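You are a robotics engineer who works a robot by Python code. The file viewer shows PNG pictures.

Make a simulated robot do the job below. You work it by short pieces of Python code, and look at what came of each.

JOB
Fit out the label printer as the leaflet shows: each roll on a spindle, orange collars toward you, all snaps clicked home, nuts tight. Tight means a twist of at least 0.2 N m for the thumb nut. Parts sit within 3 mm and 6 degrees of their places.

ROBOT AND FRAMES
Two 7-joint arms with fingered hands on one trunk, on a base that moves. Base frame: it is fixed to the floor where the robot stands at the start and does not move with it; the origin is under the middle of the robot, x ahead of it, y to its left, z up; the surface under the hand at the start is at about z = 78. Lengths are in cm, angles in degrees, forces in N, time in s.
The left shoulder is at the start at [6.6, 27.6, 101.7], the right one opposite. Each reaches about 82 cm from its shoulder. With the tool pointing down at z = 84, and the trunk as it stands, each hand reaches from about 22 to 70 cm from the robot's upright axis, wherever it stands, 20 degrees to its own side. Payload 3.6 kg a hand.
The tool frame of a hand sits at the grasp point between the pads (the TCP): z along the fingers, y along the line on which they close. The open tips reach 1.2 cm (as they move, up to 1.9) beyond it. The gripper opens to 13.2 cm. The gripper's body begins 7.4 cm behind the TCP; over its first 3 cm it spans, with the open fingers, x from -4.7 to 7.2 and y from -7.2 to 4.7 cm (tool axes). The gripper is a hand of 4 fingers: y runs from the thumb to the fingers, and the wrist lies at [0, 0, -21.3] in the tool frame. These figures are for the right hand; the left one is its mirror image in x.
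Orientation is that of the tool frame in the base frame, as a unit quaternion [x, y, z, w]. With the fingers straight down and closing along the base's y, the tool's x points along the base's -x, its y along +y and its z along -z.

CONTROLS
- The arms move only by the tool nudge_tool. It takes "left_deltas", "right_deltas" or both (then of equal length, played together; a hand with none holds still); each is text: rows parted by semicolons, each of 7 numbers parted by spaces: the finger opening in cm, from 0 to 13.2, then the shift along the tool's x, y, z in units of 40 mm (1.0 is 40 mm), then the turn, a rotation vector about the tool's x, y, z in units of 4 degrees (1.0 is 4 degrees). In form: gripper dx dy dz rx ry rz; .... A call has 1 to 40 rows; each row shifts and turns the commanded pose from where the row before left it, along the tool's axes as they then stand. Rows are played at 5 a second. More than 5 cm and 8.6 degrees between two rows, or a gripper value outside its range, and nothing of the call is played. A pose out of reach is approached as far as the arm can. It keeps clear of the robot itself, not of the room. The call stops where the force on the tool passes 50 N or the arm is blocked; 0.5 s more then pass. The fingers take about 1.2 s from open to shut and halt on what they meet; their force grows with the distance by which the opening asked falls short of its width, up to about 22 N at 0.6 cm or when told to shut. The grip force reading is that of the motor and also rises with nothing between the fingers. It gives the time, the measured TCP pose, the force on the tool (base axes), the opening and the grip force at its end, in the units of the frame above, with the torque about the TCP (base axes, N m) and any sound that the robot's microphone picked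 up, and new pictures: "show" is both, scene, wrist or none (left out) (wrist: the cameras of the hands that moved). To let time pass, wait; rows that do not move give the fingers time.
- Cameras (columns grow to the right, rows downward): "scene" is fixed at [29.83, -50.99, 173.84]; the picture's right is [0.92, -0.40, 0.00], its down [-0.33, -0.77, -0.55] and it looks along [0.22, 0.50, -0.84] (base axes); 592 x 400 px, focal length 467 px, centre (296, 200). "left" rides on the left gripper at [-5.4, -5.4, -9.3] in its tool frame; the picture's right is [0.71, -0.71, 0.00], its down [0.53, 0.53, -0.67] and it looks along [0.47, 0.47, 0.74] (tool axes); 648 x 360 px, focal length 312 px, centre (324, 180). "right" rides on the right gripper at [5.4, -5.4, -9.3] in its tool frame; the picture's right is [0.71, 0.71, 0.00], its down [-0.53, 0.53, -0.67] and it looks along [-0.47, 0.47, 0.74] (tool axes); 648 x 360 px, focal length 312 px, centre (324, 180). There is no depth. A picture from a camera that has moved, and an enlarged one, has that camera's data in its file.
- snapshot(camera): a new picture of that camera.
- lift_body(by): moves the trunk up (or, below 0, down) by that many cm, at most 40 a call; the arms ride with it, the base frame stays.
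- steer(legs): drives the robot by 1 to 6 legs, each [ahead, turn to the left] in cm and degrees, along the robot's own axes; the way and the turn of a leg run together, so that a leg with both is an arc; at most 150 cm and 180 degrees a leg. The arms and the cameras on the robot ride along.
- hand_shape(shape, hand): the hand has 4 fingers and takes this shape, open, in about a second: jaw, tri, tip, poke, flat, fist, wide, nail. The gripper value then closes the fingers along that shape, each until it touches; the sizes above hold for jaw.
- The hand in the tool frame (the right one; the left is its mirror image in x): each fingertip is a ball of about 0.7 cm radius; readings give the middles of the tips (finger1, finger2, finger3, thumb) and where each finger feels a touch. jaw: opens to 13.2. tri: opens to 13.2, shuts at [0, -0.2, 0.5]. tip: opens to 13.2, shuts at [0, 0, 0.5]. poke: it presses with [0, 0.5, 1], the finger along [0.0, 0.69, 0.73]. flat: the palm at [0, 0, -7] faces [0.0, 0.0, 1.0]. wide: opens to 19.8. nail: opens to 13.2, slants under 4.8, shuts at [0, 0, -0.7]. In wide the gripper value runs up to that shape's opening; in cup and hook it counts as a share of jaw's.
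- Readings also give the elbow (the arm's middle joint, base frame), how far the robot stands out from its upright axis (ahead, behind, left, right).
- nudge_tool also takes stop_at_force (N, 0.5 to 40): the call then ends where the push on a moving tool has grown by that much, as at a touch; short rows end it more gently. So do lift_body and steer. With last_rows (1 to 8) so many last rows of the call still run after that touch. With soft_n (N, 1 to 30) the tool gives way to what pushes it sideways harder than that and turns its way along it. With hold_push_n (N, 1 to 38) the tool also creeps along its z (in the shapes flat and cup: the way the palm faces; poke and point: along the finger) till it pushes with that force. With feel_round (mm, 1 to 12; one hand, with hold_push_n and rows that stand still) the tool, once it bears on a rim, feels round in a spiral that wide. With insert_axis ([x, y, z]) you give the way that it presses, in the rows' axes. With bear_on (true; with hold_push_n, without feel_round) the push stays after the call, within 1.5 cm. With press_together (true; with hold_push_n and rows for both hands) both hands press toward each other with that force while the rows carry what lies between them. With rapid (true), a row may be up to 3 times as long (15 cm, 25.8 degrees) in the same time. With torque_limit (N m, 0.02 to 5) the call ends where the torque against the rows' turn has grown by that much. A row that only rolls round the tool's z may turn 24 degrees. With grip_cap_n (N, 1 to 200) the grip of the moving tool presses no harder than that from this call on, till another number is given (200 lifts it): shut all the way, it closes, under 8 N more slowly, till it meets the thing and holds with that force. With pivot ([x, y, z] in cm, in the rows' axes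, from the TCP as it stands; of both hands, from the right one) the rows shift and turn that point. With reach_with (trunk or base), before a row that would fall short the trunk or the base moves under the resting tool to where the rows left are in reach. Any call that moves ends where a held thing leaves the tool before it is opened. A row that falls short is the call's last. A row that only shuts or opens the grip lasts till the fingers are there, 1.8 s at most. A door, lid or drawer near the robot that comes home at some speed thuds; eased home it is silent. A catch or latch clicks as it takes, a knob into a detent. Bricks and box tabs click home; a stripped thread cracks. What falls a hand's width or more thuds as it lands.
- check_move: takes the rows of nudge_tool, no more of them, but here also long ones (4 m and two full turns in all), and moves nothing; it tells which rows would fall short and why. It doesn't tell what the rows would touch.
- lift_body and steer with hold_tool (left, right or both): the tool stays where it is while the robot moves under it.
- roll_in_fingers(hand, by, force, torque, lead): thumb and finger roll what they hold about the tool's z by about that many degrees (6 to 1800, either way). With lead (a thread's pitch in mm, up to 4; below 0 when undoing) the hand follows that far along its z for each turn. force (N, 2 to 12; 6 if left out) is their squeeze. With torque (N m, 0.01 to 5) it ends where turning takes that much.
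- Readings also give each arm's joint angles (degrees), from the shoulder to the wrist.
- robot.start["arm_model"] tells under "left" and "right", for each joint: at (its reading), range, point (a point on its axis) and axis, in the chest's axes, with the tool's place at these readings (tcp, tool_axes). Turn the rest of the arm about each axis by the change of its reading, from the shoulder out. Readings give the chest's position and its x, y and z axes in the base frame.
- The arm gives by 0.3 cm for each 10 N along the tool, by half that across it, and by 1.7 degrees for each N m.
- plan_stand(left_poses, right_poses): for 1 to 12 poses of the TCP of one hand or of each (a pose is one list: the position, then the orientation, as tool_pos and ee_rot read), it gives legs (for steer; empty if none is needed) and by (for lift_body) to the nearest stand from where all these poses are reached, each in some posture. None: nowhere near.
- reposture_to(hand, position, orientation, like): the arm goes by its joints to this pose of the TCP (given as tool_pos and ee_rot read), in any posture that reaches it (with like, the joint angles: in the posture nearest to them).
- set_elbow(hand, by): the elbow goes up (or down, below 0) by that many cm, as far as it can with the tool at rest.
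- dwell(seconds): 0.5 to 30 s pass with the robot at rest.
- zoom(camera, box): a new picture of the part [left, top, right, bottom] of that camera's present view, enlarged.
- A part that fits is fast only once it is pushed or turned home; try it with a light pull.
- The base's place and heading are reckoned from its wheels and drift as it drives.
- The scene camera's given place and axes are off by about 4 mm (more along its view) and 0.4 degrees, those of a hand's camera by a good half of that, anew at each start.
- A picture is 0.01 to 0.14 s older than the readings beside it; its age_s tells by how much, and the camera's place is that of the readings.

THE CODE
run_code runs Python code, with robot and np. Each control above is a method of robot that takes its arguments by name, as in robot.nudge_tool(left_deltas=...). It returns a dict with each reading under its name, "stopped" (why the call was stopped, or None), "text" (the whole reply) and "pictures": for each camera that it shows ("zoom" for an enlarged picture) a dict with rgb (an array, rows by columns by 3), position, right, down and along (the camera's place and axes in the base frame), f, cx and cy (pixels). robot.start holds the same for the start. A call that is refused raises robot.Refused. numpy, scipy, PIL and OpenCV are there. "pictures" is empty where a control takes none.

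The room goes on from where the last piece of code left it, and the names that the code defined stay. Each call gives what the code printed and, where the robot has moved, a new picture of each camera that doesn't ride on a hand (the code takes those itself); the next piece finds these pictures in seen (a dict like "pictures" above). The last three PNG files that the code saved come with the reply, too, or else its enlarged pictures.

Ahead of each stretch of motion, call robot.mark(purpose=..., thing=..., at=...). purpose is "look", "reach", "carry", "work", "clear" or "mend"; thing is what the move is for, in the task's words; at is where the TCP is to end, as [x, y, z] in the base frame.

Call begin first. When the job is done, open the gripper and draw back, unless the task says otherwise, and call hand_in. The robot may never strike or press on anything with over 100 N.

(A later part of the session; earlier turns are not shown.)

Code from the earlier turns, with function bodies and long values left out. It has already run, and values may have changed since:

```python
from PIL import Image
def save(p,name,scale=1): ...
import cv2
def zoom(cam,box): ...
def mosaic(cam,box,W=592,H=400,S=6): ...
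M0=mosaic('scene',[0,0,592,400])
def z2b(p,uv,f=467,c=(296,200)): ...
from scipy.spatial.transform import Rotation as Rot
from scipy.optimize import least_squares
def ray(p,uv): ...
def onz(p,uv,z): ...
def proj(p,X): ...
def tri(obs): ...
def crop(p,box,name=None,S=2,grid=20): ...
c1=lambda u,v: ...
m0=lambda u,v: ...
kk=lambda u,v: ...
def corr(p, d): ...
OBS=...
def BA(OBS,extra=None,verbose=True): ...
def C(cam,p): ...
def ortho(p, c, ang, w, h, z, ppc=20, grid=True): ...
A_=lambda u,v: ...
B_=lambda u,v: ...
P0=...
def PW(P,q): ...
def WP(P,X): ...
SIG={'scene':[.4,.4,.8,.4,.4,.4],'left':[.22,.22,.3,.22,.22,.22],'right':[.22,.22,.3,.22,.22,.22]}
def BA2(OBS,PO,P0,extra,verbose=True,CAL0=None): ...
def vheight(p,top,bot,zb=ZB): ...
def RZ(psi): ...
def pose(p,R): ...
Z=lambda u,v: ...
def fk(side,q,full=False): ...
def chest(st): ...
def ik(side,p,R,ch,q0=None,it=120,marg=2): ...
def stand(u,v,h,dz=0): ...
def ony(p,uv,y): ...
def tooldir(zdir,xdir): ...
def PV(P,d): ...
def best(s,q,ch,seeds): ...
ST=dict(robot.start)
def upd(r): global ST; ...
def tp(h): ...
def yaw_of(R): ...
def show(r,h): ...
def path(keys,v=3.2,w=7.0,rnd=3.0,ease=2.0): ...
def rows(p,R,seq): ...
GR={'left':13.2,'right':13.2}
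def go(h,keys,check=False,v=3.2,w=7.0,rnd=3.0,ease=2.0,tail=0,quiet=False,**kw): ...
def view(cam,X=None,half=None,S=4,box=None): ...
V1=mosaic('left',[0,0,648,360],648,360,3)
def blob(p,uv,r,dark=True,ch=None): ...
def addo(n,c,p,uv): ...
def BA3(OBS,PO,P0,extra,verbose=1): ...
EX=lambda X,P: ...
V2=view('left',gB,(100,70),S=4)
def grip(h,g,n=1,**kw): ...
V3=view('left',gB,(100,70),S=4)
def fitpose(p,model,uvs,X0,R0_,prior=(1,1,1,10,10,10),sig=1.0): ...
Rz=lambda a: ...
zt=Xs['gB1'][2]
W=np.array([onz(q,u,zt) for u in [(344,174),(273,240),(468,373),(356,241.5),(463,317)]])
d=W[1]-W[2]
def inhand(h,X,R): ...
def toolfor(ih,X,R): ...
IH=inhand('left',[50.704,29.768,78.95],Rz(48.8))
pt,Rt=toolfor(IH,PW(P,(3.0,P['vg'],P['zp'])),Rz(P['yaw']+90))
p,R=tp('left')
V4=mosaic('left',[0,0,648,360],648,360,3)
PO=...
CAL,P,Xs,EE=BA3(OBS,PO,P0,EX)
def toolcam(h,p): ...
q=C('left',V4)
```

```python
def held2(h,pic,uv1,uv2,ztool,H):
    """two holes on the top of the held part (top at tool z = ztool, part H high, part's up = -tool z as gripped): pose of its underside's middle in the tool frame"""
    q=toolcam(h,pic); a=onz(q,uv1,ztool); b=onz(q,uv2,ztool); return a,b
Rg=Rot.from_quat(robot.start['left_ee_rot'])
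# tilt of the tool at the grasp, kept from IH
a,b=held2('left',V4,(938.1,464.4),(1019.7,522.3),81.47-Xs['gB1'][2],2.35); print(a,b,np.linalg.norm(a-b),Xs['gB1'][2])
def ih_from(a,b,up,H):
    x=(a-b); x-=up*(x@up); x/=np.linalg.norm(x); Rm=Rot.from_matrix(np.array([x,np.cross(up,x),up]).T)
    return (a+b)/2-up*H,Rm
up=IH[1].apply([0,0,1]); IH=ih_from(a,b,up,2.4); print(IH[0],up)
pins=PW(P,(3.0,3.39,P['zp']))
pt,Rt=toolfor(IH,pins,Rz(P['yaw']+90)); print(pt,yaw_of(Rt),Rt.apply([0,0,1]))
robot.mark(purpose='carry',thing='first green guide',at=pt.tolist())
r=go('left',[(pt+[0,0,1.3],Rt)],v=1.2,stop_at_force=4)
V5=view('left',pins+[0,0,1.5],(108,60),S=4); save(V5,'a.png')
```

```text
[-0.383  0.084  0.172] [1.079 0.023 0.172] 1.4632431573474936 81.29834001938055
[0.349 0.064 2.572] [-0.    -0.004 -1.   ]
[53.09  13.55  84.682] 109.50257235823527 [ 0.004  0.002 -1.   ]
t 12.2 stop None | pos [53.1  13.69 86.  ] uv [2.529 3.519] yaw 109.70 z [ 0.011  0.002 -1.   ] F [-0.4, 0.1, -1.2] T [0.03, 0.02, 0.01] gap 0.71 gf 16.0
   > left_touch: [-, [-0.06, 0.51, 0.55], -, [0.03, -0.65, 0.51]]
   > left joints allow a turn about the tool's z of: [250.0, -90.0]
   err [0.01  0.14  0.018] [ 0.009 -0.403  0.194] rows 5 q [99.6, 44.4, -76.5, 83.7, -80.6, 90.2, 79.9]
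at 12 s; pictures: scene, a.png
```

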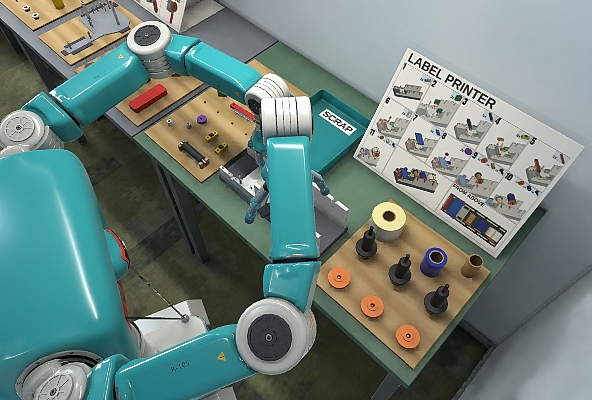

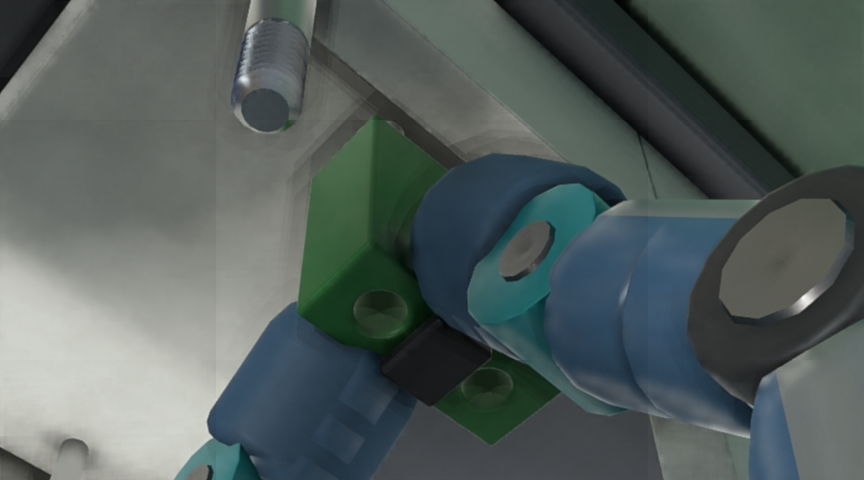

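```python
from scipy.ndimage import map_coordinates
def seg(a,b,n=12,t0=.1,t1=.9): a=np.array(a,float);b=np.array(b,float); return a+(b-a)*np.linspace(t0,t1,n)[:,None]
def circ(c,r,n=24,a0=0,a1=360,ax=2):
    t=np.radians(np.linspace(a0,a1,n,endpoint=(a1-a0<360))); e=np.eye(3); return np.array(c,float)+r*(np.cos(t)[:,None]*e[(ax+1)%3]+np.sin(t)[:,None]*e[(ax+2)%3])
def findedges(p,curves,k):
    if '_g' not in p:
        p['_g']=cv2.GaussianBlur(np.sqrt(p['rgb'].astype(np.float32)+8),(0,0),1.0)
    g=p['_g']; out=[]
    for c in curves:
        uv=proj(p,c); t=np.gradient(uv,axis=0); t/=np.linalg.norm(t,axis=1)[:,None]+1e-9; n=np.c_[-t[:,1],t[:,0]]
        s=np.arange(-k,k+.01,.5); prof=0
        for o in(-1.5,0,1.5):
            pts=uv[:,None]+n[:,None]*s[None,:,None]+o*t[:,None]
            prof=prof+np.stack([map_coordinates(g[...,ch],[pts[...,1],pts[...,0]],order=1,mode='nearest') for ch in range(3)],-1)/3
        d=np.linalg.norm(np.gradient(prof,axis=1),axis=2)*2; dw=d*(1-.35*(s/k)**2); i=np.clip(dw.argmax(1),1,len(s)-2); r=np.arange(len(c))
        a,b,cc=d[r,i-1],d[r,i],d[r,i+1]; off=np.clip(.5*(a-cc)/np.minimum(a-2*b+cc,-1e-6),-1,1)
        e=uv+n*(s[i]+off*.5)[:,None]; H,W=g.shape[:2]
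        w=np.clip(b/.25,0,1)*(b>.06)*(uv[:,0]>2)*(uv[:,0]<W-3)*(uv[:,1]>2)*(uv[:,1]<H-3); out.append((e,n,w))
    return [np.concatenate(x) for x in zip(*out)]
def edgefit(views,x0,sd,ks=(10,5,3),name=None,S=1,extra=None):
    """views: [(pic, fn(x)->curves)]"""
    x0=np.array(x0,float); x=x0.copy(); sd=np.array(sd,float)
    for k in ks:
        E=[findedges(p,fn(x),k) for p,fn in views]
        def f(y):
            r=[((proj(p,np.concatenate(fn(y)))-e)*n).sum(1)*w for (p,fn),(e,n,w) in zip(views,E)]
            return np.concatenate(r+[(y-x0)/sd]+([extra(y)] if extra else []))
        s=least_squares(f,x,loss='cauchy',f_scale=max(.8,k/5),x_scale=np.minimum(sd,1)); x=s.x
    res=s.fun[:-len(x)]; cov=np.linalg.pinv(s.jac.T@s.jac)
    if name:
        ims=[]
        for (p,fn) in views:
            uv=proj(p,np.concatenate(fn(x))); H,W=p['rgb'].shape[:2]
            x0_,y0_=np.clip(uv.min(0)-40,0,[W,H]).astype(int); x1_,y1_=np.clip(uv.max(0)+40,0,[W,H]).astype(int)
            a=cv2.resize(np.ascontiguousarray(p['rgb'][y0_:y1_,x0_:x1_]),None,fx=S,fy=S,interpolation=cv2.INTER_CUBIC)
            for u in uv: cv2.circle(a,(int(((u[0]-x0_+.5)*S-.5)*16),int(((u[1]-y0_+.5)*S-.5)*16)),16,(255,0,255),-1,cv2.LINE_AA,4)
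            ims.append(a)
        h=max(i.shape[0] for i in ims); Image.fromarray(np.hstack([np.pad(i,((0,h-i.shape[0]),(0,4),(0,0))) for i in ims])).save(name)
    return x,np.sqrt(np.diag(cov)),float(np.median(np.abs(res))),float((np.abs(res)<1.5).mean())
def xf(X,R,cs): return [X+R.apply(c) for c in cs]
def boxcurves(L_,W_,H,hs,rh,cam,full=True):
    """box with underside middle at origin, long axis x; cam = camera in box frame; gives visible edges + top holes"""
    l,w=L_/2,W_/2; sx,sy=np.sign(cam[0]),np.sign(cam[1])
    cs=[seg((-l,w,H),(l,w,H),20),seg((-l,-w,H),(l,-w,H),20),seg((l,-w,H),(l,w,H)),seg((-l,-w,H),(-l,w,H))]
    cs+=[seg((sx*l,sy*w,0),(sx*l,sy*w,H)),seg((sx*l,-sy*w,0),(sx*l,-sy*w,H)),seg((sx*l,-w,0),(sx*l,w,0)),seg((sx*l,sy*w,0),(-sx*l,sy*w,0),20),seg((-sx*l,sy*w,0),(-sx*l,sy*w,H))]
    cs+=[circ((s*hs/2,0,H),rh) for s in(-1,1)]
    return cs
def gfn(p,dims=None):
    def fn(x):
        R=Rot.from_rotvec(np.radians([x[3],x[4],0]))*Rz(x[5]); d=x[6:11] if dims is None else dims
        return xf(x[:3],R,boxcurves(*d,R.inv().apply(p['position']-x[:3])))
    return fn
q1,q2=C('left',V1),C('left',V2); g=(Xs['gB1']+Xs['gB2'])/2
x,sd,m,fr=edgefit([(q1,gfn(q1)),(q2,gfn(q2))],[g[0],g[1],g[2]-2.3,0,0,51.3,2.56,1.06,2.3,1.4,.25],[.3,.3,.3,.01,.01,3,.1,.1,.2,.05,.05],name='a.png',S=2)
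print(x,sd,m,fr); GD=x[6:11]
```

```text
[50.458 29.748 78.525  0.     0.    51.386  2.601  1.032  2.517  1.426  0.266] [0.013 0.002 0.021 0.01  0.01  0.146 0.008 0.007 0.012 0.009 0.003] 0.8367695549948925 0.6972222222222222
at 12 s; pictures: a.png
```

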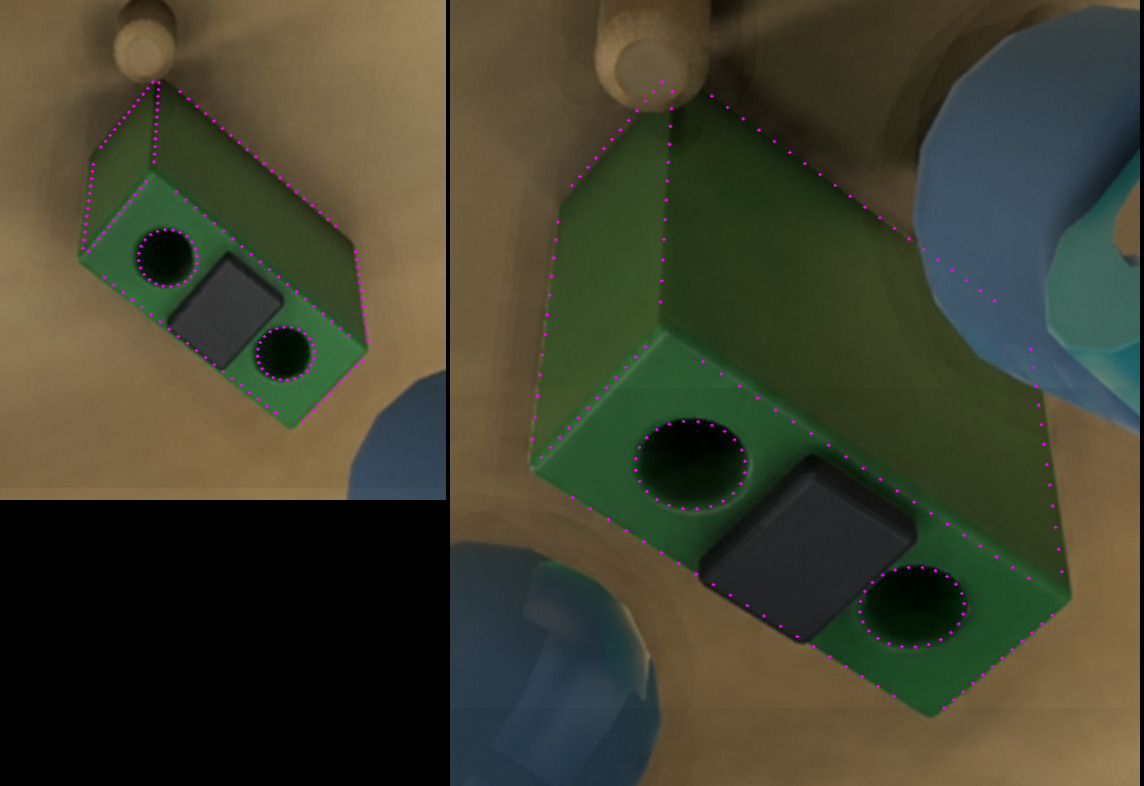

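```python
nm={id(globals()[n]):n for n in ['ML0','MR0','V1','V2','V3','V4','V5','M0']}
for i,e in EE.items(): print(nm[i],e)
for n in ['gB1','gB2','y2a','gBc']:
    print(n,Xs[n],[(nm[id(p)],(proj(corr(p,CAL[c]+EE.get(id(p),0)),Xs[n])-uv).round(1).tolist()) for c,p,uv in OBS[n]])
    print('  tri',tri([(C(c,p),uv) for c,p,uv in OBS[n] if c=='left']))
for v in (V1,V2,V3,V4,V5): print(v['position'],v['right'],v['along'],v['f'],v['cx'],v['cy'])
q=C('left',V5)
for e in ['(ug1,vg,zg)','(0,w,zstud)','(ug2,-vg,zp)','(ut,w+t,zl)']: print(e,proj(q,PW(P,eval(e,{},P))))
```

```text
ML0 [ 0.009 -0.008 -0.009  0.033  0.013  0.   ]
MR0 [ 0.003 -0.001 -0.001  0.013 -0.006  0.013]
V1 [ 0.002 -0.006 -0.007  0.004  0.004  0.017]
V2 [-0.026  0.041 -0.006 -0.046 -0.026  0.008]
V4 [ 0.014 -0.019  0.025  0.014  0.023 -0.005]
gB1 [51.041 30.324 81.298] [('V1', [0.4, -0.2]), ('M0', [0.2, 0.0]), ('V2', [-0.2, 0.2])]
  tri (array([50.915, 30.319, 81.043]), [0.021, 0.021])
gB2 [50.155 29.225 81.3  ] [('V1', [0.5, -0.1]), ('M0', [0.2, 0.5]), ('V2', [-0.4, 0.1])]
  tri (array([50.043, 29.201, 81.091]), [0.026, 0.026])
y2a [45.573 28.549 80.096] [('V1', [0.3, -1.1]), ('M0', [0.6, 0.4]), ('V2', [-0.3, 1.0])]
  tri (array([45.319, 28.503, 79.794]), [0.027, 0.027])
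gBc [51.849 30.428 81.375] [('V1', [-0.6, 0.7]), ('M0', [-0.1, -0.7]), ('V2', [0.4, -0.4])]
  tri (array([51.779, 30.417, 81.188]), [0.01, 0.01])
[58.13 30.13 97.46] [ 0.034 -0.999 -0.003] [-0.668 -0.021 -0.744] 936.3000000000001 972.0 540.0
[58.35 30.02 90.76] [ 0.018 -1.     0.002] [-0.666 -0.013 -0.746] 1248.4 404.0 340.0
[58.34 30.04 90.79] [ 0.018 -1.     0.002] [-0.665 -0.013 -0.746] 1248.4 400.0 340.0
[56.66 20.05 98.78] [ 0.901 -0.434 -0.001] [-0.289 -0.597 -0.748] 936.3000000000001 972.0 540.0
[56.35 20.53 95.39] [ 0.904 -0.428  0.006] [-0.28  -0.602 -0.748] 1248.4 424.0 412.0
(ug1,vg,zg) [387.062 180.485]
(0,w,zstud) [265.945 111.028]
(ug2,-vg,zp) [155.831 493.395]
(ut,w+t,zl) [671.749 251.796]
at 12 s; pictures: none, as the robot has not moved
```

```python
GD=GD*1.405/GD[3]; print(GD)
PO+=[('(0,w,zstud)','left',V5,(265,106))]
q5=C('left',V5); t,R=tp('left'); Xp=t+R.apply(IH[0])
x,sd,m,fr=edgefit([(q5,gfn(q5,GD))],[Xp[0],Xp[1],Xp[2]-.07,0,0,112],[.3,.3,.01,.5,.5,3],name='a.png',S=2)
print(x,sd,m,fr,'printer coords',WP(P,x[:3]))
print('stud seen at',WP(P,onz(q5,(265,106),P['zstud'])))
for v,nm_ in((V3,'V3'),(V2,'V2')):
    q=C('left',v); y,sd,m,fr=edgefit([(q,gfn(q,GD))],[50.6,29.75,81.3-GD[2],0,0,50],[.3,.3,.001,.5,.5,3],ks=(14,7,3)); print(nm_,y,m,fr)
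    y,sd,m,fr=edgefit([(q,gfn(q,GD))],y,[.3,.3,1,.5,.5,3],ks=(5,3)); print(nm_,y,m,fr)
```

```text
[2.563 1.017 2.48  1.405 0.262]
[ 53.252  13.414  83.358   1.207  -1.241 112.804] [0.009 0.009 0.008 0.174 0.242 0.185] 0.8767696370968294 0.7277777777777777 printer coords [ 2.842  3.557 83.358]
stud seen at [-0.034  4.579 86.013]
V3 [50.545 29.73  78.82   0.242  0.327 49.101] 0.5199243097297374 0.7555555555555555
V3 [50.557 29.728 78.836  0.217  0.367 49.101] 0.5440549109394721 0.7777777777777778
V2 [50.625 29.738 78.82   0.028  0.884 51.757] 0.5558849251110729 0.7444444444444445
V2 [50.572 29.74  78.719 -0.09   0.312 51.777] 0.6086502953533229 0.7777777777777778
at 12 s; pictures: a.png
```

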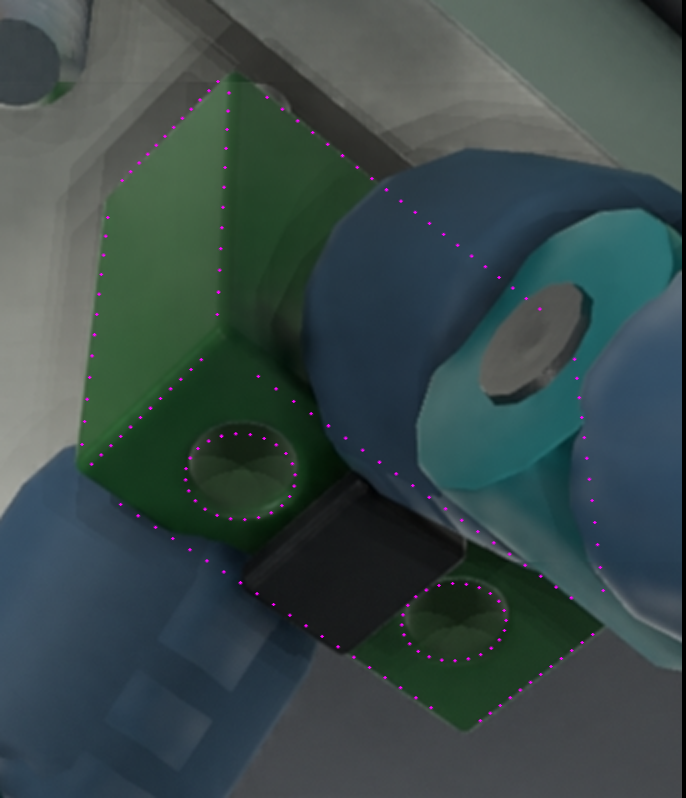

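```python
IH=(np.array([.27,.07,2.62]),RZ(46.01).inv()*Rz(49.0))
pt,Rt=toolfor(IH,PW(P,(2.98,3.42,P['zp'])),Rz(P['yaw']+90)); print(pt,yaw_of(Rt))
robot.mark(purpose='work',thing='first green guide',at=pt.tolist())
p,R=tp('left')
seq=[(np.r_[pt[:2],p[2]-.05],Rt,0),(np.r_[pt[:2],p[2]-.15],Rt,0)]+[(np.r_[pt[:2],z],Rt,0) for z in np.arange(p[2]-.35,pt[2]-.3,-.2)]
r=upd(robot.nudge_tool(left_deltas=rows(p,R,seq),stop_at_force=5)); show(r,'left')
p,R=tp('left'); print('above seat',p[2]-pt[2])
V6=view('left',pins+[0,0,1.5],(108,60),S=4); save(V6,'a.png')
```

```text
[53.155 13.513 84.73 ] 108.90025194932339
t 14.2 stop stopped in row 7 (left hand): the force on the tool changed by as much as was asked; the commanded pose now lies on the row's line, as far along as the tool got | pos [53.2  13.38 85.48] uv [2.854 3.496] yaw 108.55 z [-0.003 -0.    -1.   ] F [-0.7, -0.1, 1.4] T [0.01, 0.0, -0.03] gap 0.74 gf 16.4
   > left_touch: [-, [-0.02, 0.52, 0.49], -, [-0.05, -0.56, 0.51]]
   > left joints allow a turn about the tool's z of: [250.0, -90.0]
   > stopped in row 7 (left hand): the force on the tool changed by as much as was asked; the commanded pose now lies on the row's line, as far along as the tool got
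above seat 0.7495678161937889
at 14 s; pictures: scene, a.png
```

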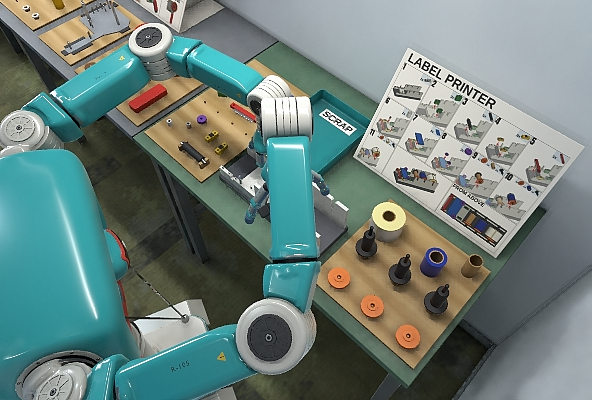

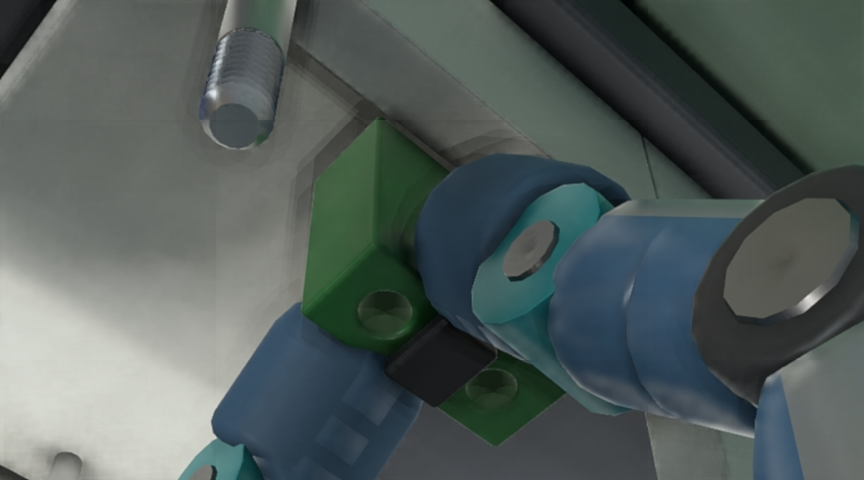

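```python
def still(h,n,g=None): return '; '.join(['%.2f 0 0 0 0 0 0'%(GR[h] if g is None else g)]*n)
r=upd(robot.nudge_tool(left_deltas=still('left',5),hold_push_n=18,feel_round=3)); show(r,'left')
p,R=tp('left'); print('above seat',p[2]-pt[2],p-pt)
V7=view('left',pins+[0,0,1.5],(108,60),S=4); save(V7,'a.png')
```

```text
t 17.7 stop stopped in row 5 (left hand): it sank and bears again, or is held from two sides; the commanded pose is now the measured one | pos [53.19 13.33 84.45] uv [2.896 3.468] yaw 108.71 z [-0.01 -0.01 -1.  ] F [-1.8, -0.3, 3.3] T [0.02, 0.01, 0.01] gap 0.89 gf 16.1
   > left_mean force: [-0.55, 0.3, 5.59]
   > left_touch: [-, [0.01, 0.57, 0.47], -, [-0.06, -0.51, 0.42]]
   > right_mean force: [0.0, -0.03, 0.06]
   > left joints allow a turn about the tool's z of: [250.0, -90.0]
   > the left tool went since the first touch: [-0.09, 0.0, -1.01]
   > heard: snap
   > stopped in row 5 (left hand): it sank and bears again, or is held from two sides; the commanded pose is now the measured one
above seat -0.28043218380621227 [ 0.035 -0.183 -0.28 ]
at 18 s; pictures: scene, a.png
```

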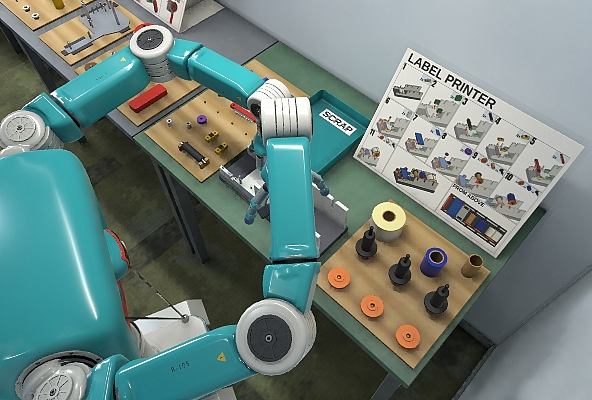

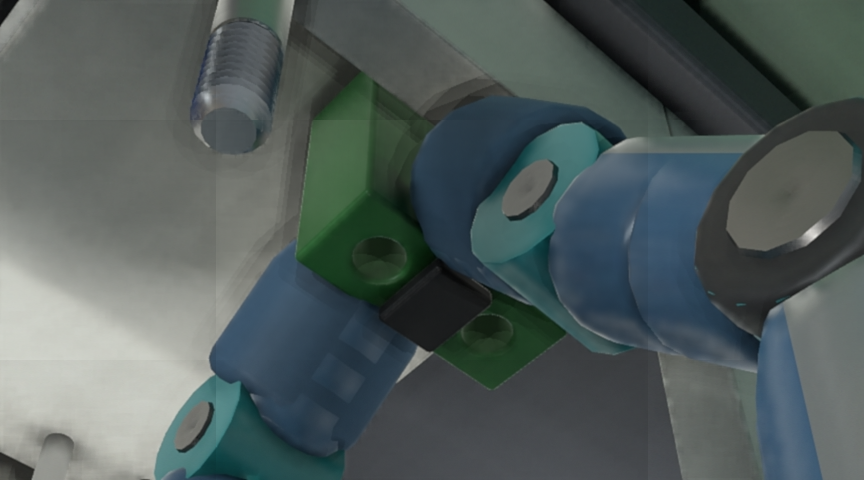

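```python
def pull(h,f=4,d=.4,n=4):
    p,R=tp(h); f0=ST[h+'_contact_force'][2]
    r=upd(robot.nudge_tool(**{h+'_deltas':'; '.join(['%.2f 0 0 %.4f 0 0 0'%(GR[h],-d/n/4)]*n+['%.2f 0 0 0 0 0 0'%GR[h]]*2)},stop_at_force=f+max(f0,0))); show(r,h); print('   rose',tp(h)[0]-p); return r
r=pull('left')
V8=view('left',pins+[0,0,1.5],(108,60),S=4); save(V8,'a.png')
```

```text
t 19.0 stop None | pos [53.18 13.32 84.54] uv [2.902 3.455] yaw 108.71 z [-0.014 -0.01  -1.   ] F [-2.3, 0.2, -2.6] T [0.01, -0.01, 0.02] gap 0.81 gf 16.7
   > left_mean force: [-2.3, -0.91, -2.28]
   > left_touch: [-, [-0.04, 0.72, 0.5], -, [-0.03, -0.38, 0.38]]
   > right_mean force: [0.08, 0.38, 0.09]
   > left joints allow a turn about the tool's z of: [250.0, -90.0]
   rose [-0.01 -0.01  0.09]
at 19 s; pictures: scene, a.png
```

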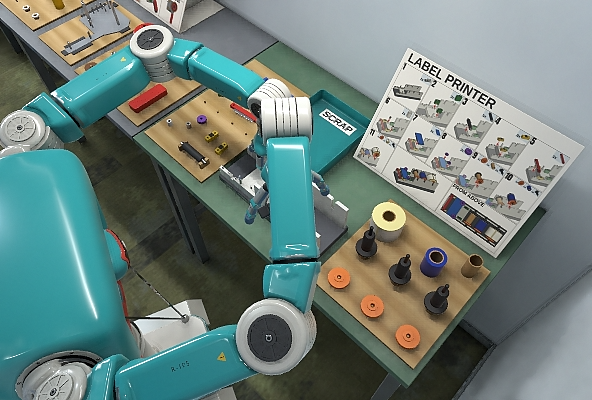

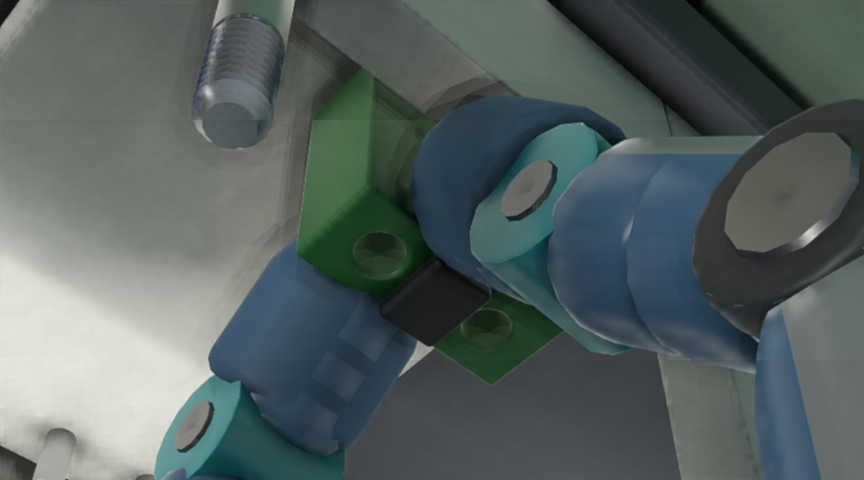

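```python
P0['gH']=2.4
PO+=[('(ug1,vg,zp+gH)','left',V8,(379,253)),('(ug2,vg,zp+gH)','left',V8,(486,327.5)),('(0,w,zstud)','left',V8,(230,124)),('(0,w,zstud)','left',V6,(234,125)),('(ut,w+t,zl)','left',V8,(674,225))][:4]
EX0=EX
EX=lambda X,P:EX0(X,P)+[(X['gB1'][2]-X['bc2'][2]-P['gH'])/.04,(P['zp']+P['gH']-X['gB1'][2]-3.08)/.03]
CAL,P,Xs,EE=BA3(OBS,PO,P0,EX)
for i,e in EE.items(): print(e)
gA=(Xs['ga']+Xs['gb'])/2; d=Xs['ga']-Xs['gb']; print(gA,np.degrees(np.arctan2(d[1],d[0])),Xs['gB1'],Xs['bc2'])
p,R=tp('left')
robot.mark(purpose='clear',thing='first green guide',at=(p+[0,0,6]).tolist())
r=grip('left',2.2)
robot.mark(purpose='reach',thing='second green guide',at=gA.tolist())
r=go('left',[(p+[0,0,6.5],R,2.4),([52,22,92],RZ(118),2.6),([gA[0],gA[1]-2,88.5],RZ(149.5),2.6),([gA[0],gA[1],86],RZ(149.5),2.6)])
V9=mosaic('left',[0,0,648,360],648,360,3); save(V9,'a.png',.75)
```

```text
scene [ 0.482  0.13  -0.077  0.258  0.395  0.63 ] +- [0.242 0.2   0.319 0.094 0.116 0.117]
left [0.042 0.104 0.133 0.101 0.143 0.334] +- [0.044 0.129 0.138 0.099 0.108 0.095]
right [ 0.235 -0.039 -0.053  0.175 -0.081  0.225] +- [0.103 0.137 0.165 0.101 0.105 0.114]
{'x': 48.89, 'y': 14.75, 'yaw': 21.86, 'w': 4.54, 't': 0.38, 'zl': 83.14, 'zp': 82.13, 'zt': 88.36, 'u0': -7.38, 'ubar': -6.4, 'uc1': -4.09, 'uc2': -1.69, 'zpin': 83.83, 'zstud': 86.03, 'ug1': 2.31, 'ug2': 3.7, 'vg': 3.4, 'zg': 83.14, 'ut': 5.43, 'ue': 24.98, 's1': 7.82, 's2': 13.82, 's3': 21.21, 'sw': 0.47, 'zs': 86.25, 'up0': -1.13, 'up1': 4.98, 'ch': 0.27, 'zn': 82.32, 'nw': 0.44, 'zs3': 85.26, 'gH': 2.39} sd [0.044 0.048 0.125]
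outliers [('left', '(up0,-w+t,zp)', [-1.2, 3.8])]
[ 0.008 -0.01  -0.011  0.039  0.007  0.005]
[ 0.004 -0.001 -0.001  0.012 -0.006  0.015]
[ 0.004 -0.006 -0.009 -0.009  0.005  0.01 ]
[-0.029  0.058 -0.005 -0.054 -0.028  0.008]
[-0.001 -0.034  0.018  0.023  0.017 -0.002]
[-0.015  0.014  0.002 -0.01  -0.01  -0.004]
[-0.019  0.055  0.013 -0.019 -0.014 -0.01 ]
[ 0.085 -0.085 -0.004  0.036  0.034  0.013]
[51.364 46.886 81.383] 144.19644807868931 [51.061 30.317 81.383] [36.439 20.444 78.962]
t 20.5 stop None | pos [53.2  13.46 84.69] uv [2.802 3.52 ] yaw 108.81 z [-0.011 -0.012 -1.   ] F [-0.4, -0.1, -0.8] T [0.0, -0.02, -0.03] gap 2.22 gf 0.0
   > left_mean force: [-0.64, -0.21, -0.4]
   > right_mean force: [0.08, -0.19, 0.09]
   > left joints allow a turn about the tool's z of: [250.0, -90.0]
   tips [[-9.44, 0.04, -0.79], [0.02, 1.81, 0.49], [9.52, 0.04, -0.83], [-0.05, -1.86, 0.54]]
t 24.0 stop None | pos [51.42 47.08 85.91] uv [-29.063  14.388] yaw 149.26 z [-0.002  0.001 -1.   ] F [-0.7, -0.6, 0.2] T [0.01, 0.0, -0.02] gap 2.57 gf 0.1
   > left joints allow a turn about the tool's z of: [250.0, -90.0]
   err [ 0.056  0.194 -0.09 ] [ 0.03   0.111 -0.241] rows 15 q [87.0, 82.1, -76.2, 82.1, -78.4, 89.2, 78.2]
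at 24 s; pictures: scene, a.png
```

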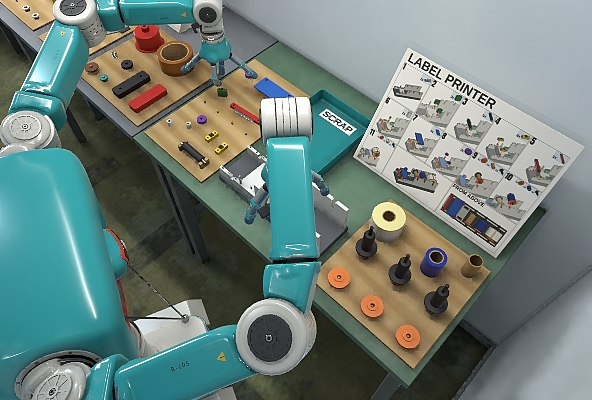

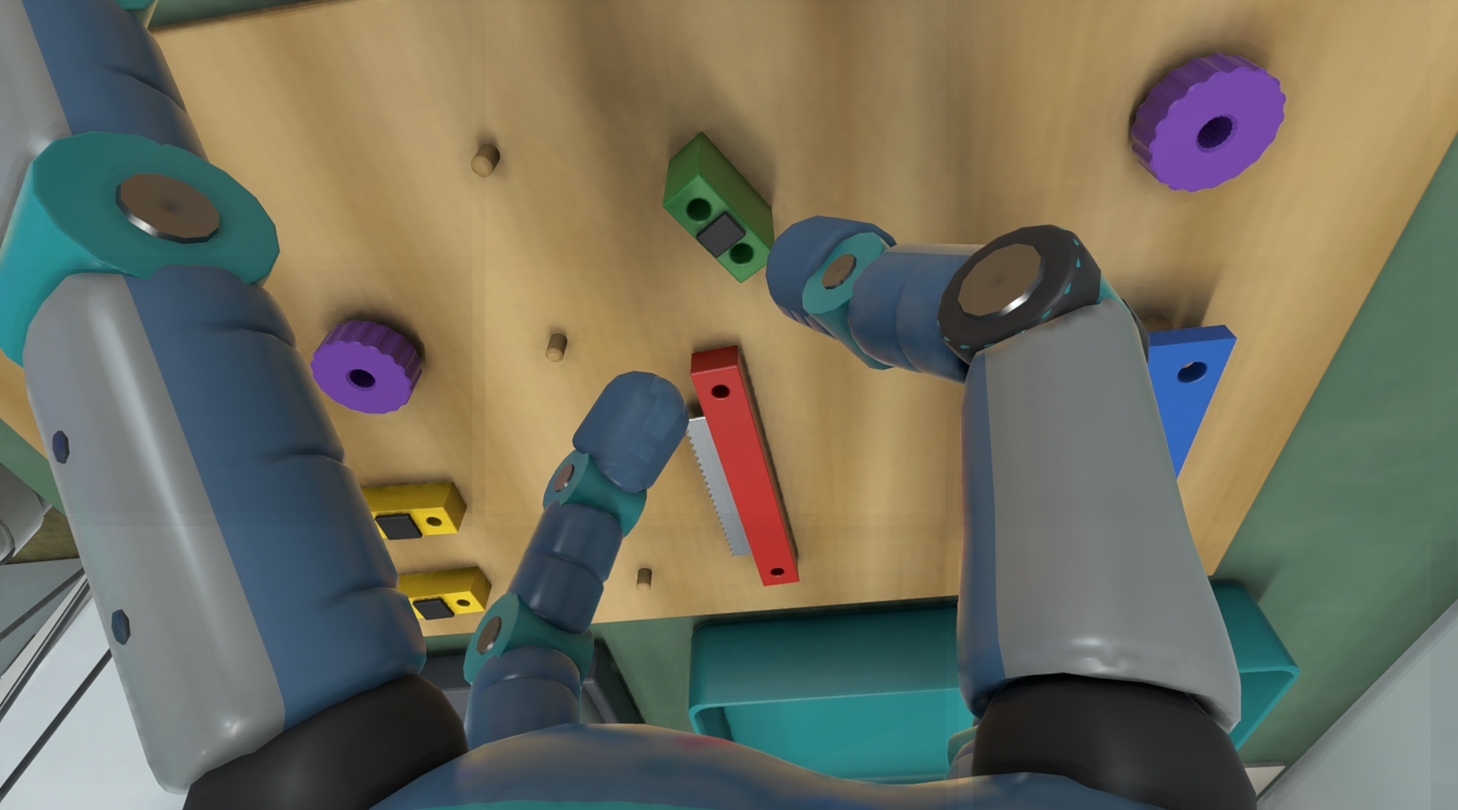

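```python
k9=lambda u,v:(u/.75,v/.75)
addo('ga','left',V9,blob(V9,k9(698,208),24)); addo('gb','left',V9,blob(V9,k9(741,253),22)); addo('nut1','left',V9,blob(V9,k9(362,378),26))
addo('y1a','left',V9,blob(V9,k9(434,521),15)); addo('y2a','left',V9,blob(V9,k9(464,603),13)); addo('reda','left',V9,blob(V9,k9(720,391),18))
OBS['redb']=[('left',V9,blob(V9,k9(777,572),14)),('scene',M0,blob(M0,c1(1460,782),8))]
OBS['nut2']=[('left',V9,blob(V9,k9(1214,131),36)),('scene',M0,blob(M0,c1(1351,218),11))]
OBS['bla']=[('left',V9,k9(1192,371)),('scene',M0,c1(1557,301))]
import inspect
def BA3(OBS,PO,P0,extra,verbose=1,sp=.05,sr=.08):
    names=list(OBS); cams=['scene','left','right']; pk=list(P0); pics={}
    for n in names:
        for c,p,uv in OBS[n]: pics[id(p)]=(c,p)
    for e,c,p,uv in PO: pics[id(p)]=(c,p)
    ids=[i for i in pics if pics[i][0]!='scene']
    X0=[Xs[n] if n in Xs else tri([(corr(p,CAL[c]),uv) for c,p,uv in OBS[n]])[0] for n in names]
    code=[compile(e,'','eval') for e,_,_,_ in PO]; n1=18+len(pk); n2=n1+6*len(ids)
    grp={i:([(k,uv) for k,n in enumerate(names) for c,p,uv in OBS[n] if id(p)==i],[(k,uv) for k,(e,c,p,uv) in enumerate(PO) if id(p)==i]) for i in pics}
    def un(x): return {c:x[6*i:6*i+6] for i,c in enumerate(cams)},dict(zip(pk,x[18:n1])),dict(zip(ids,x[n1:n2].reshape(-1,6))),x[n2:].reshape(-1,3)
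    def f(x,det=False):
        D,P,E,X=un(x); r=[D[c]/SIG[c] for c in cams]+[E[i]/np.array([sp]*3+[sr]*3) for i in ids]
        W=PW(P,np.array([eval(e,{},P) for e in code])); out=[]
        for i,(c,p) in pics.items():
            q=corr(p,D[c]+E.get(i,0)); a,b=grp[i]
            XX=np.array([X[k] for k,_ in a]+[W[k] for k,_ in b]); uv=np.array([u for _,u in a+b]); d=proj(q,XX)-uv
            r.append(d.ravel()/1.2)
            if det: out+=[(c,n,e) for n,e in zip([names[k] for k,_ in a]+[PO[k][0] for k,_ in b],d)]
        if det: return out
        r.append(extra(dict(zip(names,X)),P)); r.append([(P[k]-P0[k])/20 for k in pk])
        return np.concatenate(r)
    x0=np.r_[np.concatenate([CAL[c] for c in cams]),[P.get(k,P0[k]) for k in pk],np.ravel([EE.get(i,np.zeros(6)) for i in ids]),np.ravel(X0)]
    s=least_squares(f,x0,loss='soft_l1',f_scale=2,max_nfev=20)
    D,Pn,E,X=un(s.x); cov=np.linalg.pinv(s.jac.T@s.jac); sd=np.sqrt(np.diag(cov))
    if verbose:
        for i,c in enumerate(cams): print(c,D[c],'+-',sd[6*i:6*i+6])
        print({k:round(float(v),2) for k,v in Pn.items()},'sd',sd[18:21])
        print('outliers',[(c,n,e.round(1).tolist()) for c,n,e in f(s.x,True) if np.abs(e).max()>2.8],'last view',E[ids[-1]])
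    return D,Pn,dict(zip(names,X)),E
EX1=EX
EX=lambda X,P:EX1(X,P)+[(X['nut1'][2]-X['nut2'][2])/.03,(X['reda'][2]-X['redb'][2])/.03]
CAL,P,Xs,EE=BA3(OBS,PO,P0,EX)
print({n:Xs[n].round(2).tolist() for n in ['ga','gb','gB1','nut1','nut2','reda','redb','bla','bc2','y1a','y2a','y2b','sp1','sp2']}); print(np.array(list(EE.values())))
```

```text
scene [ 0.455  0.193 -0.042  0.317  0.41   0.605] +- [0.212 0.192 0.293 0.09  0.103 0.096]
left [0.043 0.098 0.11  0.072 0.12  0.265] +- [0.049 0.13  0.138 0.092 0.093 0.091]
right [ 0.226 -0.013 -0.03   0.139 -0.049  0.21 ] +- [0.099 0.137 0.162 0.109 0.106 0.11 ]
{'x': 48.91, 'y': 14.77, 'yaw': 21.89, 'w': 4.54, 't': 0.38, 'zl': 83.17, 'zp': 82.16, 'zt': 88.38, 'u0': -7.39, 'ubar': -6.41, 'uc1': -4.09, 'uc2': -1.69, 'zpin': 83.87, 'zstud': 86.06, 'ug1': 2.3, 'ug2': 3.69, 'vg': 3.4, 'zg': 83.18, 'ut': 5.42, 'ue': 24.96, 's1': 7.81, 's2': 13.8, 's3': 21.19, 'sw': 0.47, 'zs': 86.27, 'up0': -1.13, 'up1': 4.97, 'ch': 0.27, 'zn': 82.36, 'nw': 0.44, 'zs3': 85.28, 'gH': 2.38} sd [0.043 0.045 0.103]
outliers [('left', '(up0,-w+t,zp)', [-1.3, 3.8])] last view [ 0.092 -0.092 -0.006  0.031  0.03   0.011]
{'ga': [50.8, 47.35, 81.42], 'gb': [51.95, 46.55, 81.41], 'gB1': [51.06, 30.33, 81.42], 'nut1': [42.92, 39.69, 80.38], 'nut2': [61.17, 51.24, 80.38], 'reda': [52.74, 41.31, 80.02], 'redb': [56.89, 33.19, 80.02], 'bla': [64.47, 45.83, 81.01], 'bc2': [36.46, 20.46, 79.01], 'y1a': [44.63, 33.46, 80.21], 'y2a': [45.59, 28.57, 80.21], 'y2b': [43.41, 27.55, 80.21], 'sp1': [39.12, 39.17, 80.62], 'sp2': [34.71, 42.11, 80.62]}
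[[ 0.012 -0.015 -0.022  0.044  0.027 -0.034]
 [ 0.01  -0.001 -0.001  0.018 -0.006  0.025]
 [-0.002  0.013 -0.011 -0.021  0.016  0.022]
 [-0.01  -0.004  0.012  0.021 -0.032  0.024]
 [-0.041  0.087 -0.02  -0.068 -0.029  0.015]
 [ 0.003 -0.052  0.023  0.012  0.02   0.006]
 [-0.012  0.012  0.001 -0.005 -0.005 -0.002]
 [-0.02   0.055  0.026 -0.007 -0.011 -0.012]
 [ 0.092 -0.092 -0.006  0.031  0.03   0.011]]
at 24 s; pictures: none, as the robot has not moved
```

```python
q=corr(V9,CAL['left']+EE[id(V9)])
gA=(Xs['ga']+Xs['gb'])/2; d=Xs['ga']-Xs['gb']; ya=np.degrees(np.arctan2(d[1],d[0])); print(gA,ya)
robot.mark(purpose='reach',thing='second green guide',at=[gA[0],gA[1],81.45])
r=go('left',[([gA[0],gA[1],81.47],RZ(ya+5.5),2.3)],v=2.0)
V10=view('left',gA,(108,60),S=4)
r=grip('left',0,1,grip_cap_n=16)
V11=view('left',gA,(108,60),S=4); T11=tp('left')
q=C('left',V11); GD=GD*np.array([1,1,2.4/GD[2],1,1])
y,sd,m,fr=edgefit([(q,gfn(q,GD))],[gA[0],gA[1],Xs['ga'][2]-GD[2],0,0,ya+2.5],[.3,.3,.001,.5,.5,3],ks=(20,12,6,3),name='a.png',S=1.5); print(y,m,fr)
```

```text
[51.373 46.952 81.411] 145.2438728999993
t 25.3 stop None | pos [51.4  46.76 81.46] uv [-28.751  14.24 ] yaw 151.04 z [ 0.001 -0.004 -1.   ] F [-0.9, -0.4, 0.1] T [0.03, -0.01, -0.01] gap 2.44 gf 0.0
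   > left joints allow a turn about the tool's z of: [250.0, -90.0]
   err [ 0.027 -0.192 -0.01 ] [-0.251 -0.053  0.294] rows 5 q [82.3, 81.3, -77.1, 83.5, -79.9, 83.4, 80.9]
t 26.8 stop None | pos [51.4  46.75 81.47] uv [-28.742  14.236] yaw 151.04 z [ 0.001 -0.004 -1.   ] F [0.5, -0.3, -0.1] T [0.0, 0.02, -0.01] gap 0.81 gf 16.1
   > left_mean force: [0.23, -0.09, 0.04]
   > left_touch: [-, [-0.01, 0.55, 0.34], -, [-0.01, -0.51, 0.43]]
   > right_mean force: [-0.1, 0.1, 0.07]
   > left joints allow a turn about the tool's z of: [250.0, -90.0]
   tips [[-8.77, -0.03, -0.32], [0.0, 0.97, 0.44], [8.81, 0.0, -0.46], [0.02, -0.75, 0.52]]
[ 51.475  46.822  79.016   2.033  -0.846 148.106] 0.9108708054314367 0.6166666666666667
at 27 s; pictures: scene, a.png
```

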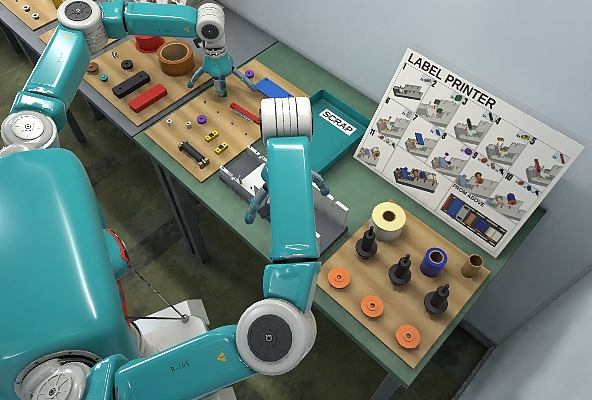

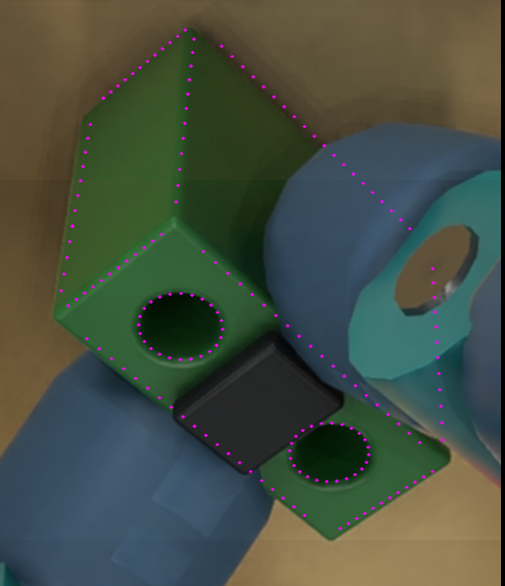

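```python
addo('ga','left',V10,blob(V10,proj(C('left',V10),Xs['ga']),38)); addo('gb','left',V10,blob(V10,proj(C('left',V10),Xs['gb']),34))
y,sd,m,fr=edgefit([(q,gfn(q,GD))],y,[.3,.3,.02,2,2,3],ks=(6,3)); print(y,m,fr)
def yR(y): return Rot.from_rotvec(np.radians([y[3],y[4],0]))*Rz(y[5])
IH=inhand('left',y[:3],yR(y)); print(IH[0])
NOM={'left':None,'right':None}
def go(h,keys,check=False,v=3.2,w=7.0,rnd=3.0,ease=2.0,tail=0,quiet=False,**kw):
    p,R=NOM[h] or tp(h); ks=[(p,R,GR[h])]
    for k in keys:
        ks.append((np.array(k[0],float),k[1] if len(k)>1 and k[1] is not None else ks[-1][1],k[2] if len(k)>2 else ks[-1][2]))
    seq=path(ks,v,w,rnd,ease); seq+=[seq[-1]]*tail
    txt=rows(p,R,seq)
    if check:
        print(len(seq),'rows:',robot.check_move(**{h+'_deltas':txt})['text']); return seq
    r=upd(robot.nudge_tool(**{h+'_deltas':txt},**kw)); GR[h]=seq[-1][2]
    p2,R2=tp(h); e=p2-ks[-1][0]; er=(R2*ks[-1][1].inv()).as_rotvec()
    if r['stopped'] or np.linalg.norm(e)>.4 or 'hold_push_n' in kw or 'soft_n' in kw: NOM[h]=None
    else: NOM[h]=(ks[-1][0]+.4*e,Rot.from_rotvec(.4*er)*ks[-1][1])
    if not quiet:
        show(r,h); print('   err',e,np.degrees(er),'rows',len(seq),'q',ST[h+'_joint angles'])
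    return r
pins=PW(P,(3.0,-P['vg'],P['zp']))
pt,Rt=toolfor(IH,pins,Rz(P['yaw']+90)); print(pt,yaw_of(Rt),Rt.apply([0,0,1]))
p,R=tp('left')
robot.mark(purpose='carry',thing='second green guide',at=pt.tolist())
r=go('left',[(p+[0,0,4],R),([51,38,90],RZ(140)),([pt[0]+.5,pt[1]+2,91],Rt),([pt[0],pt[1],89.2],Rt)])
V12=view('left',box=[160,40,490,250],S=4); save(V12,'a.png')
q=C('left',V12)
for e in ['(ug1,-vg,zg)','(ug2,-vg,zg)','(0,-w,zstud)','(uc2,-w,zpin)']: print(e,proj(q,PW(P,eval(e,{},P))))
```

```text
[ 51.455  46.9    79.17    1.479  -0.86  148.039] 0.7387719607231149 0.75
[-0.031 -0.166  2.299]
[46.799 10.661 84.467] 114.89212216351157 [-0.029 -0.016 -0.999]
t 30.5 stop None | pos [46.72 10.57 89.11] uv [ 3.085 -3.595] yaw 115.16 z [-0.027 -0.013 -1.   ] F [0.4, -0.1, 1.0] T [0.02, -0.01, -0.02] gap 0.81 gf 16.6
   > left_touch: [-, [-0.09, 0.51, 0.39], -, [-0.02, -0.47, 0.51]]
   > left joints allow a turn about the tool's z of: [270.0, -80.0]
   err [-0.079 -0.091 -0.09 ] [ 0.162 -0.094  0.272] rows 16 q [102.5, 45.6, -73.8, 95.3, -75.2, 91.9, 97.0]
(ug1,-vg,zg) [636.339 143.428]
(ug2,-vg,zg) [708.178 219.584]
(0,-w,zstud) [397.551 177.099]
(uc2,-w,zpin) [312.238 -23.426]
at 31 s; pictures: scene, a.png
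```

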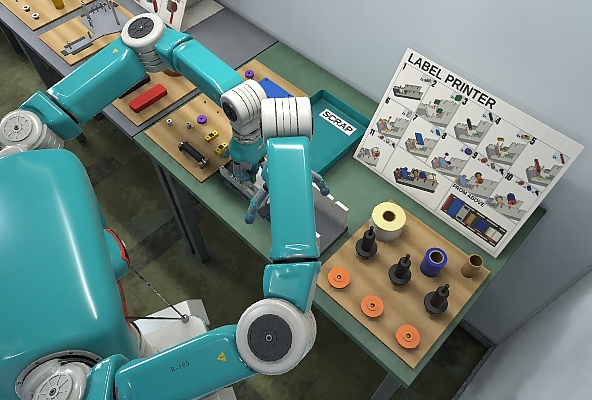

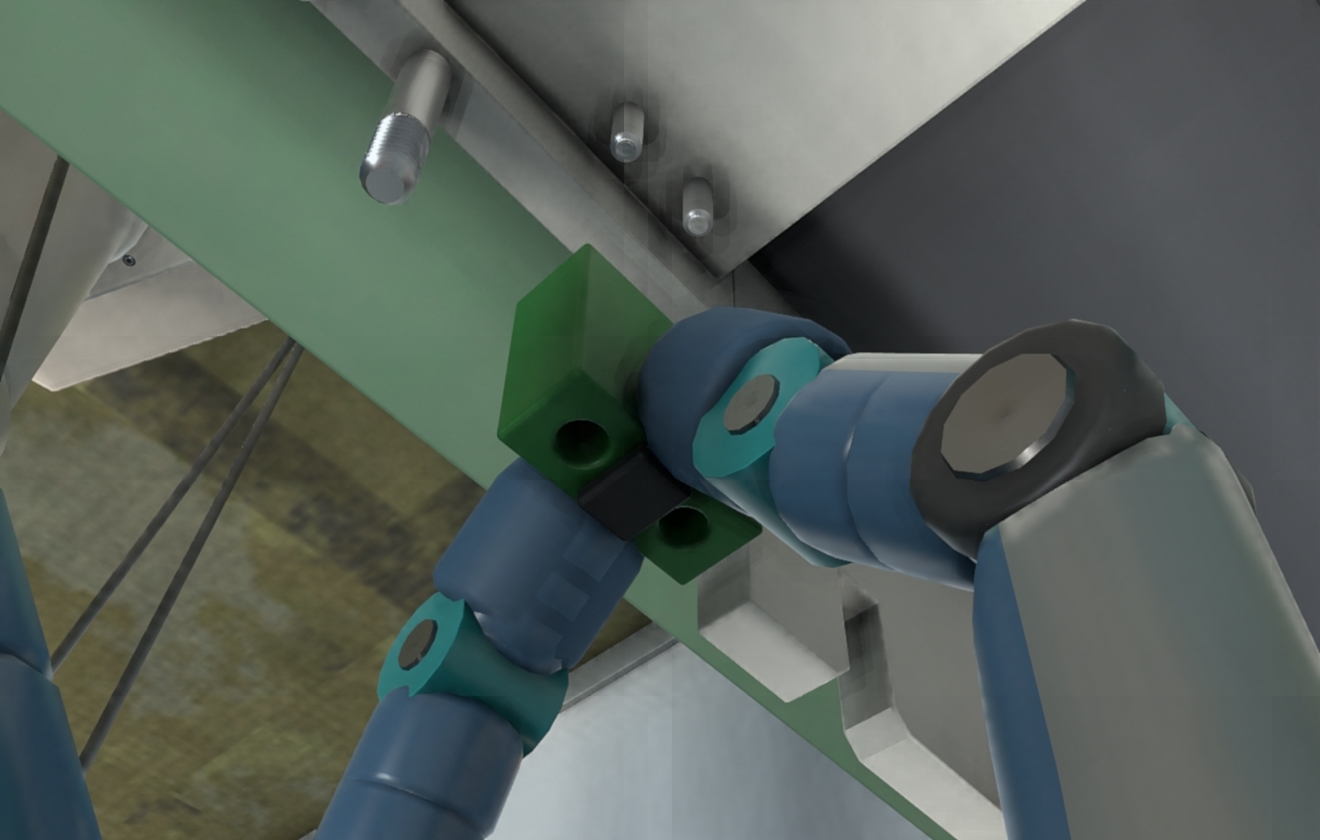

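```python
PO+=[(e,'left',V12,uv) for e,uv in [('(ug1,-vg,zg)',(626,148.5)),('(ug2,-vg,zg)',(698,223.5)),('(0,-w,zstud)',(388,183)),('(up1,-w+t,zp)',(721,279)),('(ut,-w-t,zt)',(700,633)),('(s1-sw-ch,-w-t,zt)',(787,702)),('(s1+sw+ch,-w-t,zt)',(866,764))]]
CAL,P,Xs,EE=BA3(OBS,PO,P0,EX,sp=.07)
q=C('left',V12); t,R=tp('left')
ztop=t[2]-(T11[0][2]-Xs['ga'][2])
a,b=onz(q,(582,443),ztop),onz(q,(684,526),ztop); print('holes',np.linalg.norm(a-b),np.degrees(np.arctan2(*(a-b)[1::-1])))
x,Rx,res,dx=fitpose(q,[(.7,0,2.4),(-.7,0,2.4),(1.27,-.5,2.4),(1.27,.5,2.4),(-1.27,.5,2.4),(-1.27,-.5,2.4),(1.27,-.5,0),(1.27,.5,0)],
   [(582,443),(684,526),(579,371),(498,435),(683,585),(762,531),(587,243),(518,300)],(a+b)/2-[0,0,2.4],Rz(112),prior=(.3,.3,.03,3,3,3),sig=1.5)
print(x,res,dx)
pa,pb=onz(q,(626,148.5),P['zg']),onz(q,(698,223.5),P['zg']); print('pins',(pa+pb)/2,np.linalg.norm(pa-pb),np.degrees(np.arctan2(*(pa-pb)[1::-1])))
print('old IH says',t+R.apply(IH[0]))
```

```text
scene [ 0.406  0.176 -0.135  0.304  0.431  0.632] +- [0.213 0.192 0.294 0.09  0.103 0.099]
left [0.058 0.078 0.101 0.036 0.069 0.273] +- [0.053 0.13  0.139 0.089 0.096 0.091]
right [ 0.247 -0.002 -0.073  0.161 -0.088  0.224] +- [0.11  0.141 0.165 0.108 0.107 0.112]
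{'x': 48.9, 'y': 14.78, 'yaw': 21.88, 'w': 4.54, 't': 0.39, 'zl': 83.17, 'zp': 82.15, 'zt': 88.37, 'u0': -7.4, 'ubar': -6.42, 'uc1': -4.1, 'uc2': -1.7, 'zpin': 83.86, 'zstud': 86.05, 'ug1': 2.29, 'ug2': 3.68, 'vg': 3.41, 'zg': 83.17, 'ut': 5.41, 'ue': 24.97, 's1': 7.81, 's2': 13.81, 's3': 21.2, 'sw': 0.47, 'zs': 86.28, 'up0': -1.14, 'up1': 4.98, 'ch': 0.31, 'zn': 82.36, 'nw': 0.44, 'zs3': 85.28, 'gH': 2.41} sd [0.048 0.048 0.105]
outliers [('left', '(up0,-w+t,zp)', [-1.1, 3.1]), ('left', '(s2-sw-ch,-w-t,zt)', [-3.3, -0.1])] last view [ 0.09  -0.048  0.007 -0.005 -0.005  0.038]
holes 1.391280328930287 113.32783719964844
[46.44  10.674 86.673] [ 0.5 -1.  -0.2  0.4 -0.9  0.5  1.4 -0.2  0.7 -0.9 -1.1  1.1 -0.7 -0.6  0.4  0.5] [-0.08  -0.023  0.016 -0.891  2.112  0.288]
pins [46.728 10.721 83.174] 1.385254490817826 112.09612198788403
old IH says [46.794 10.638 86.807]
at 31 s; pictures: none, as the robot has not moved
```

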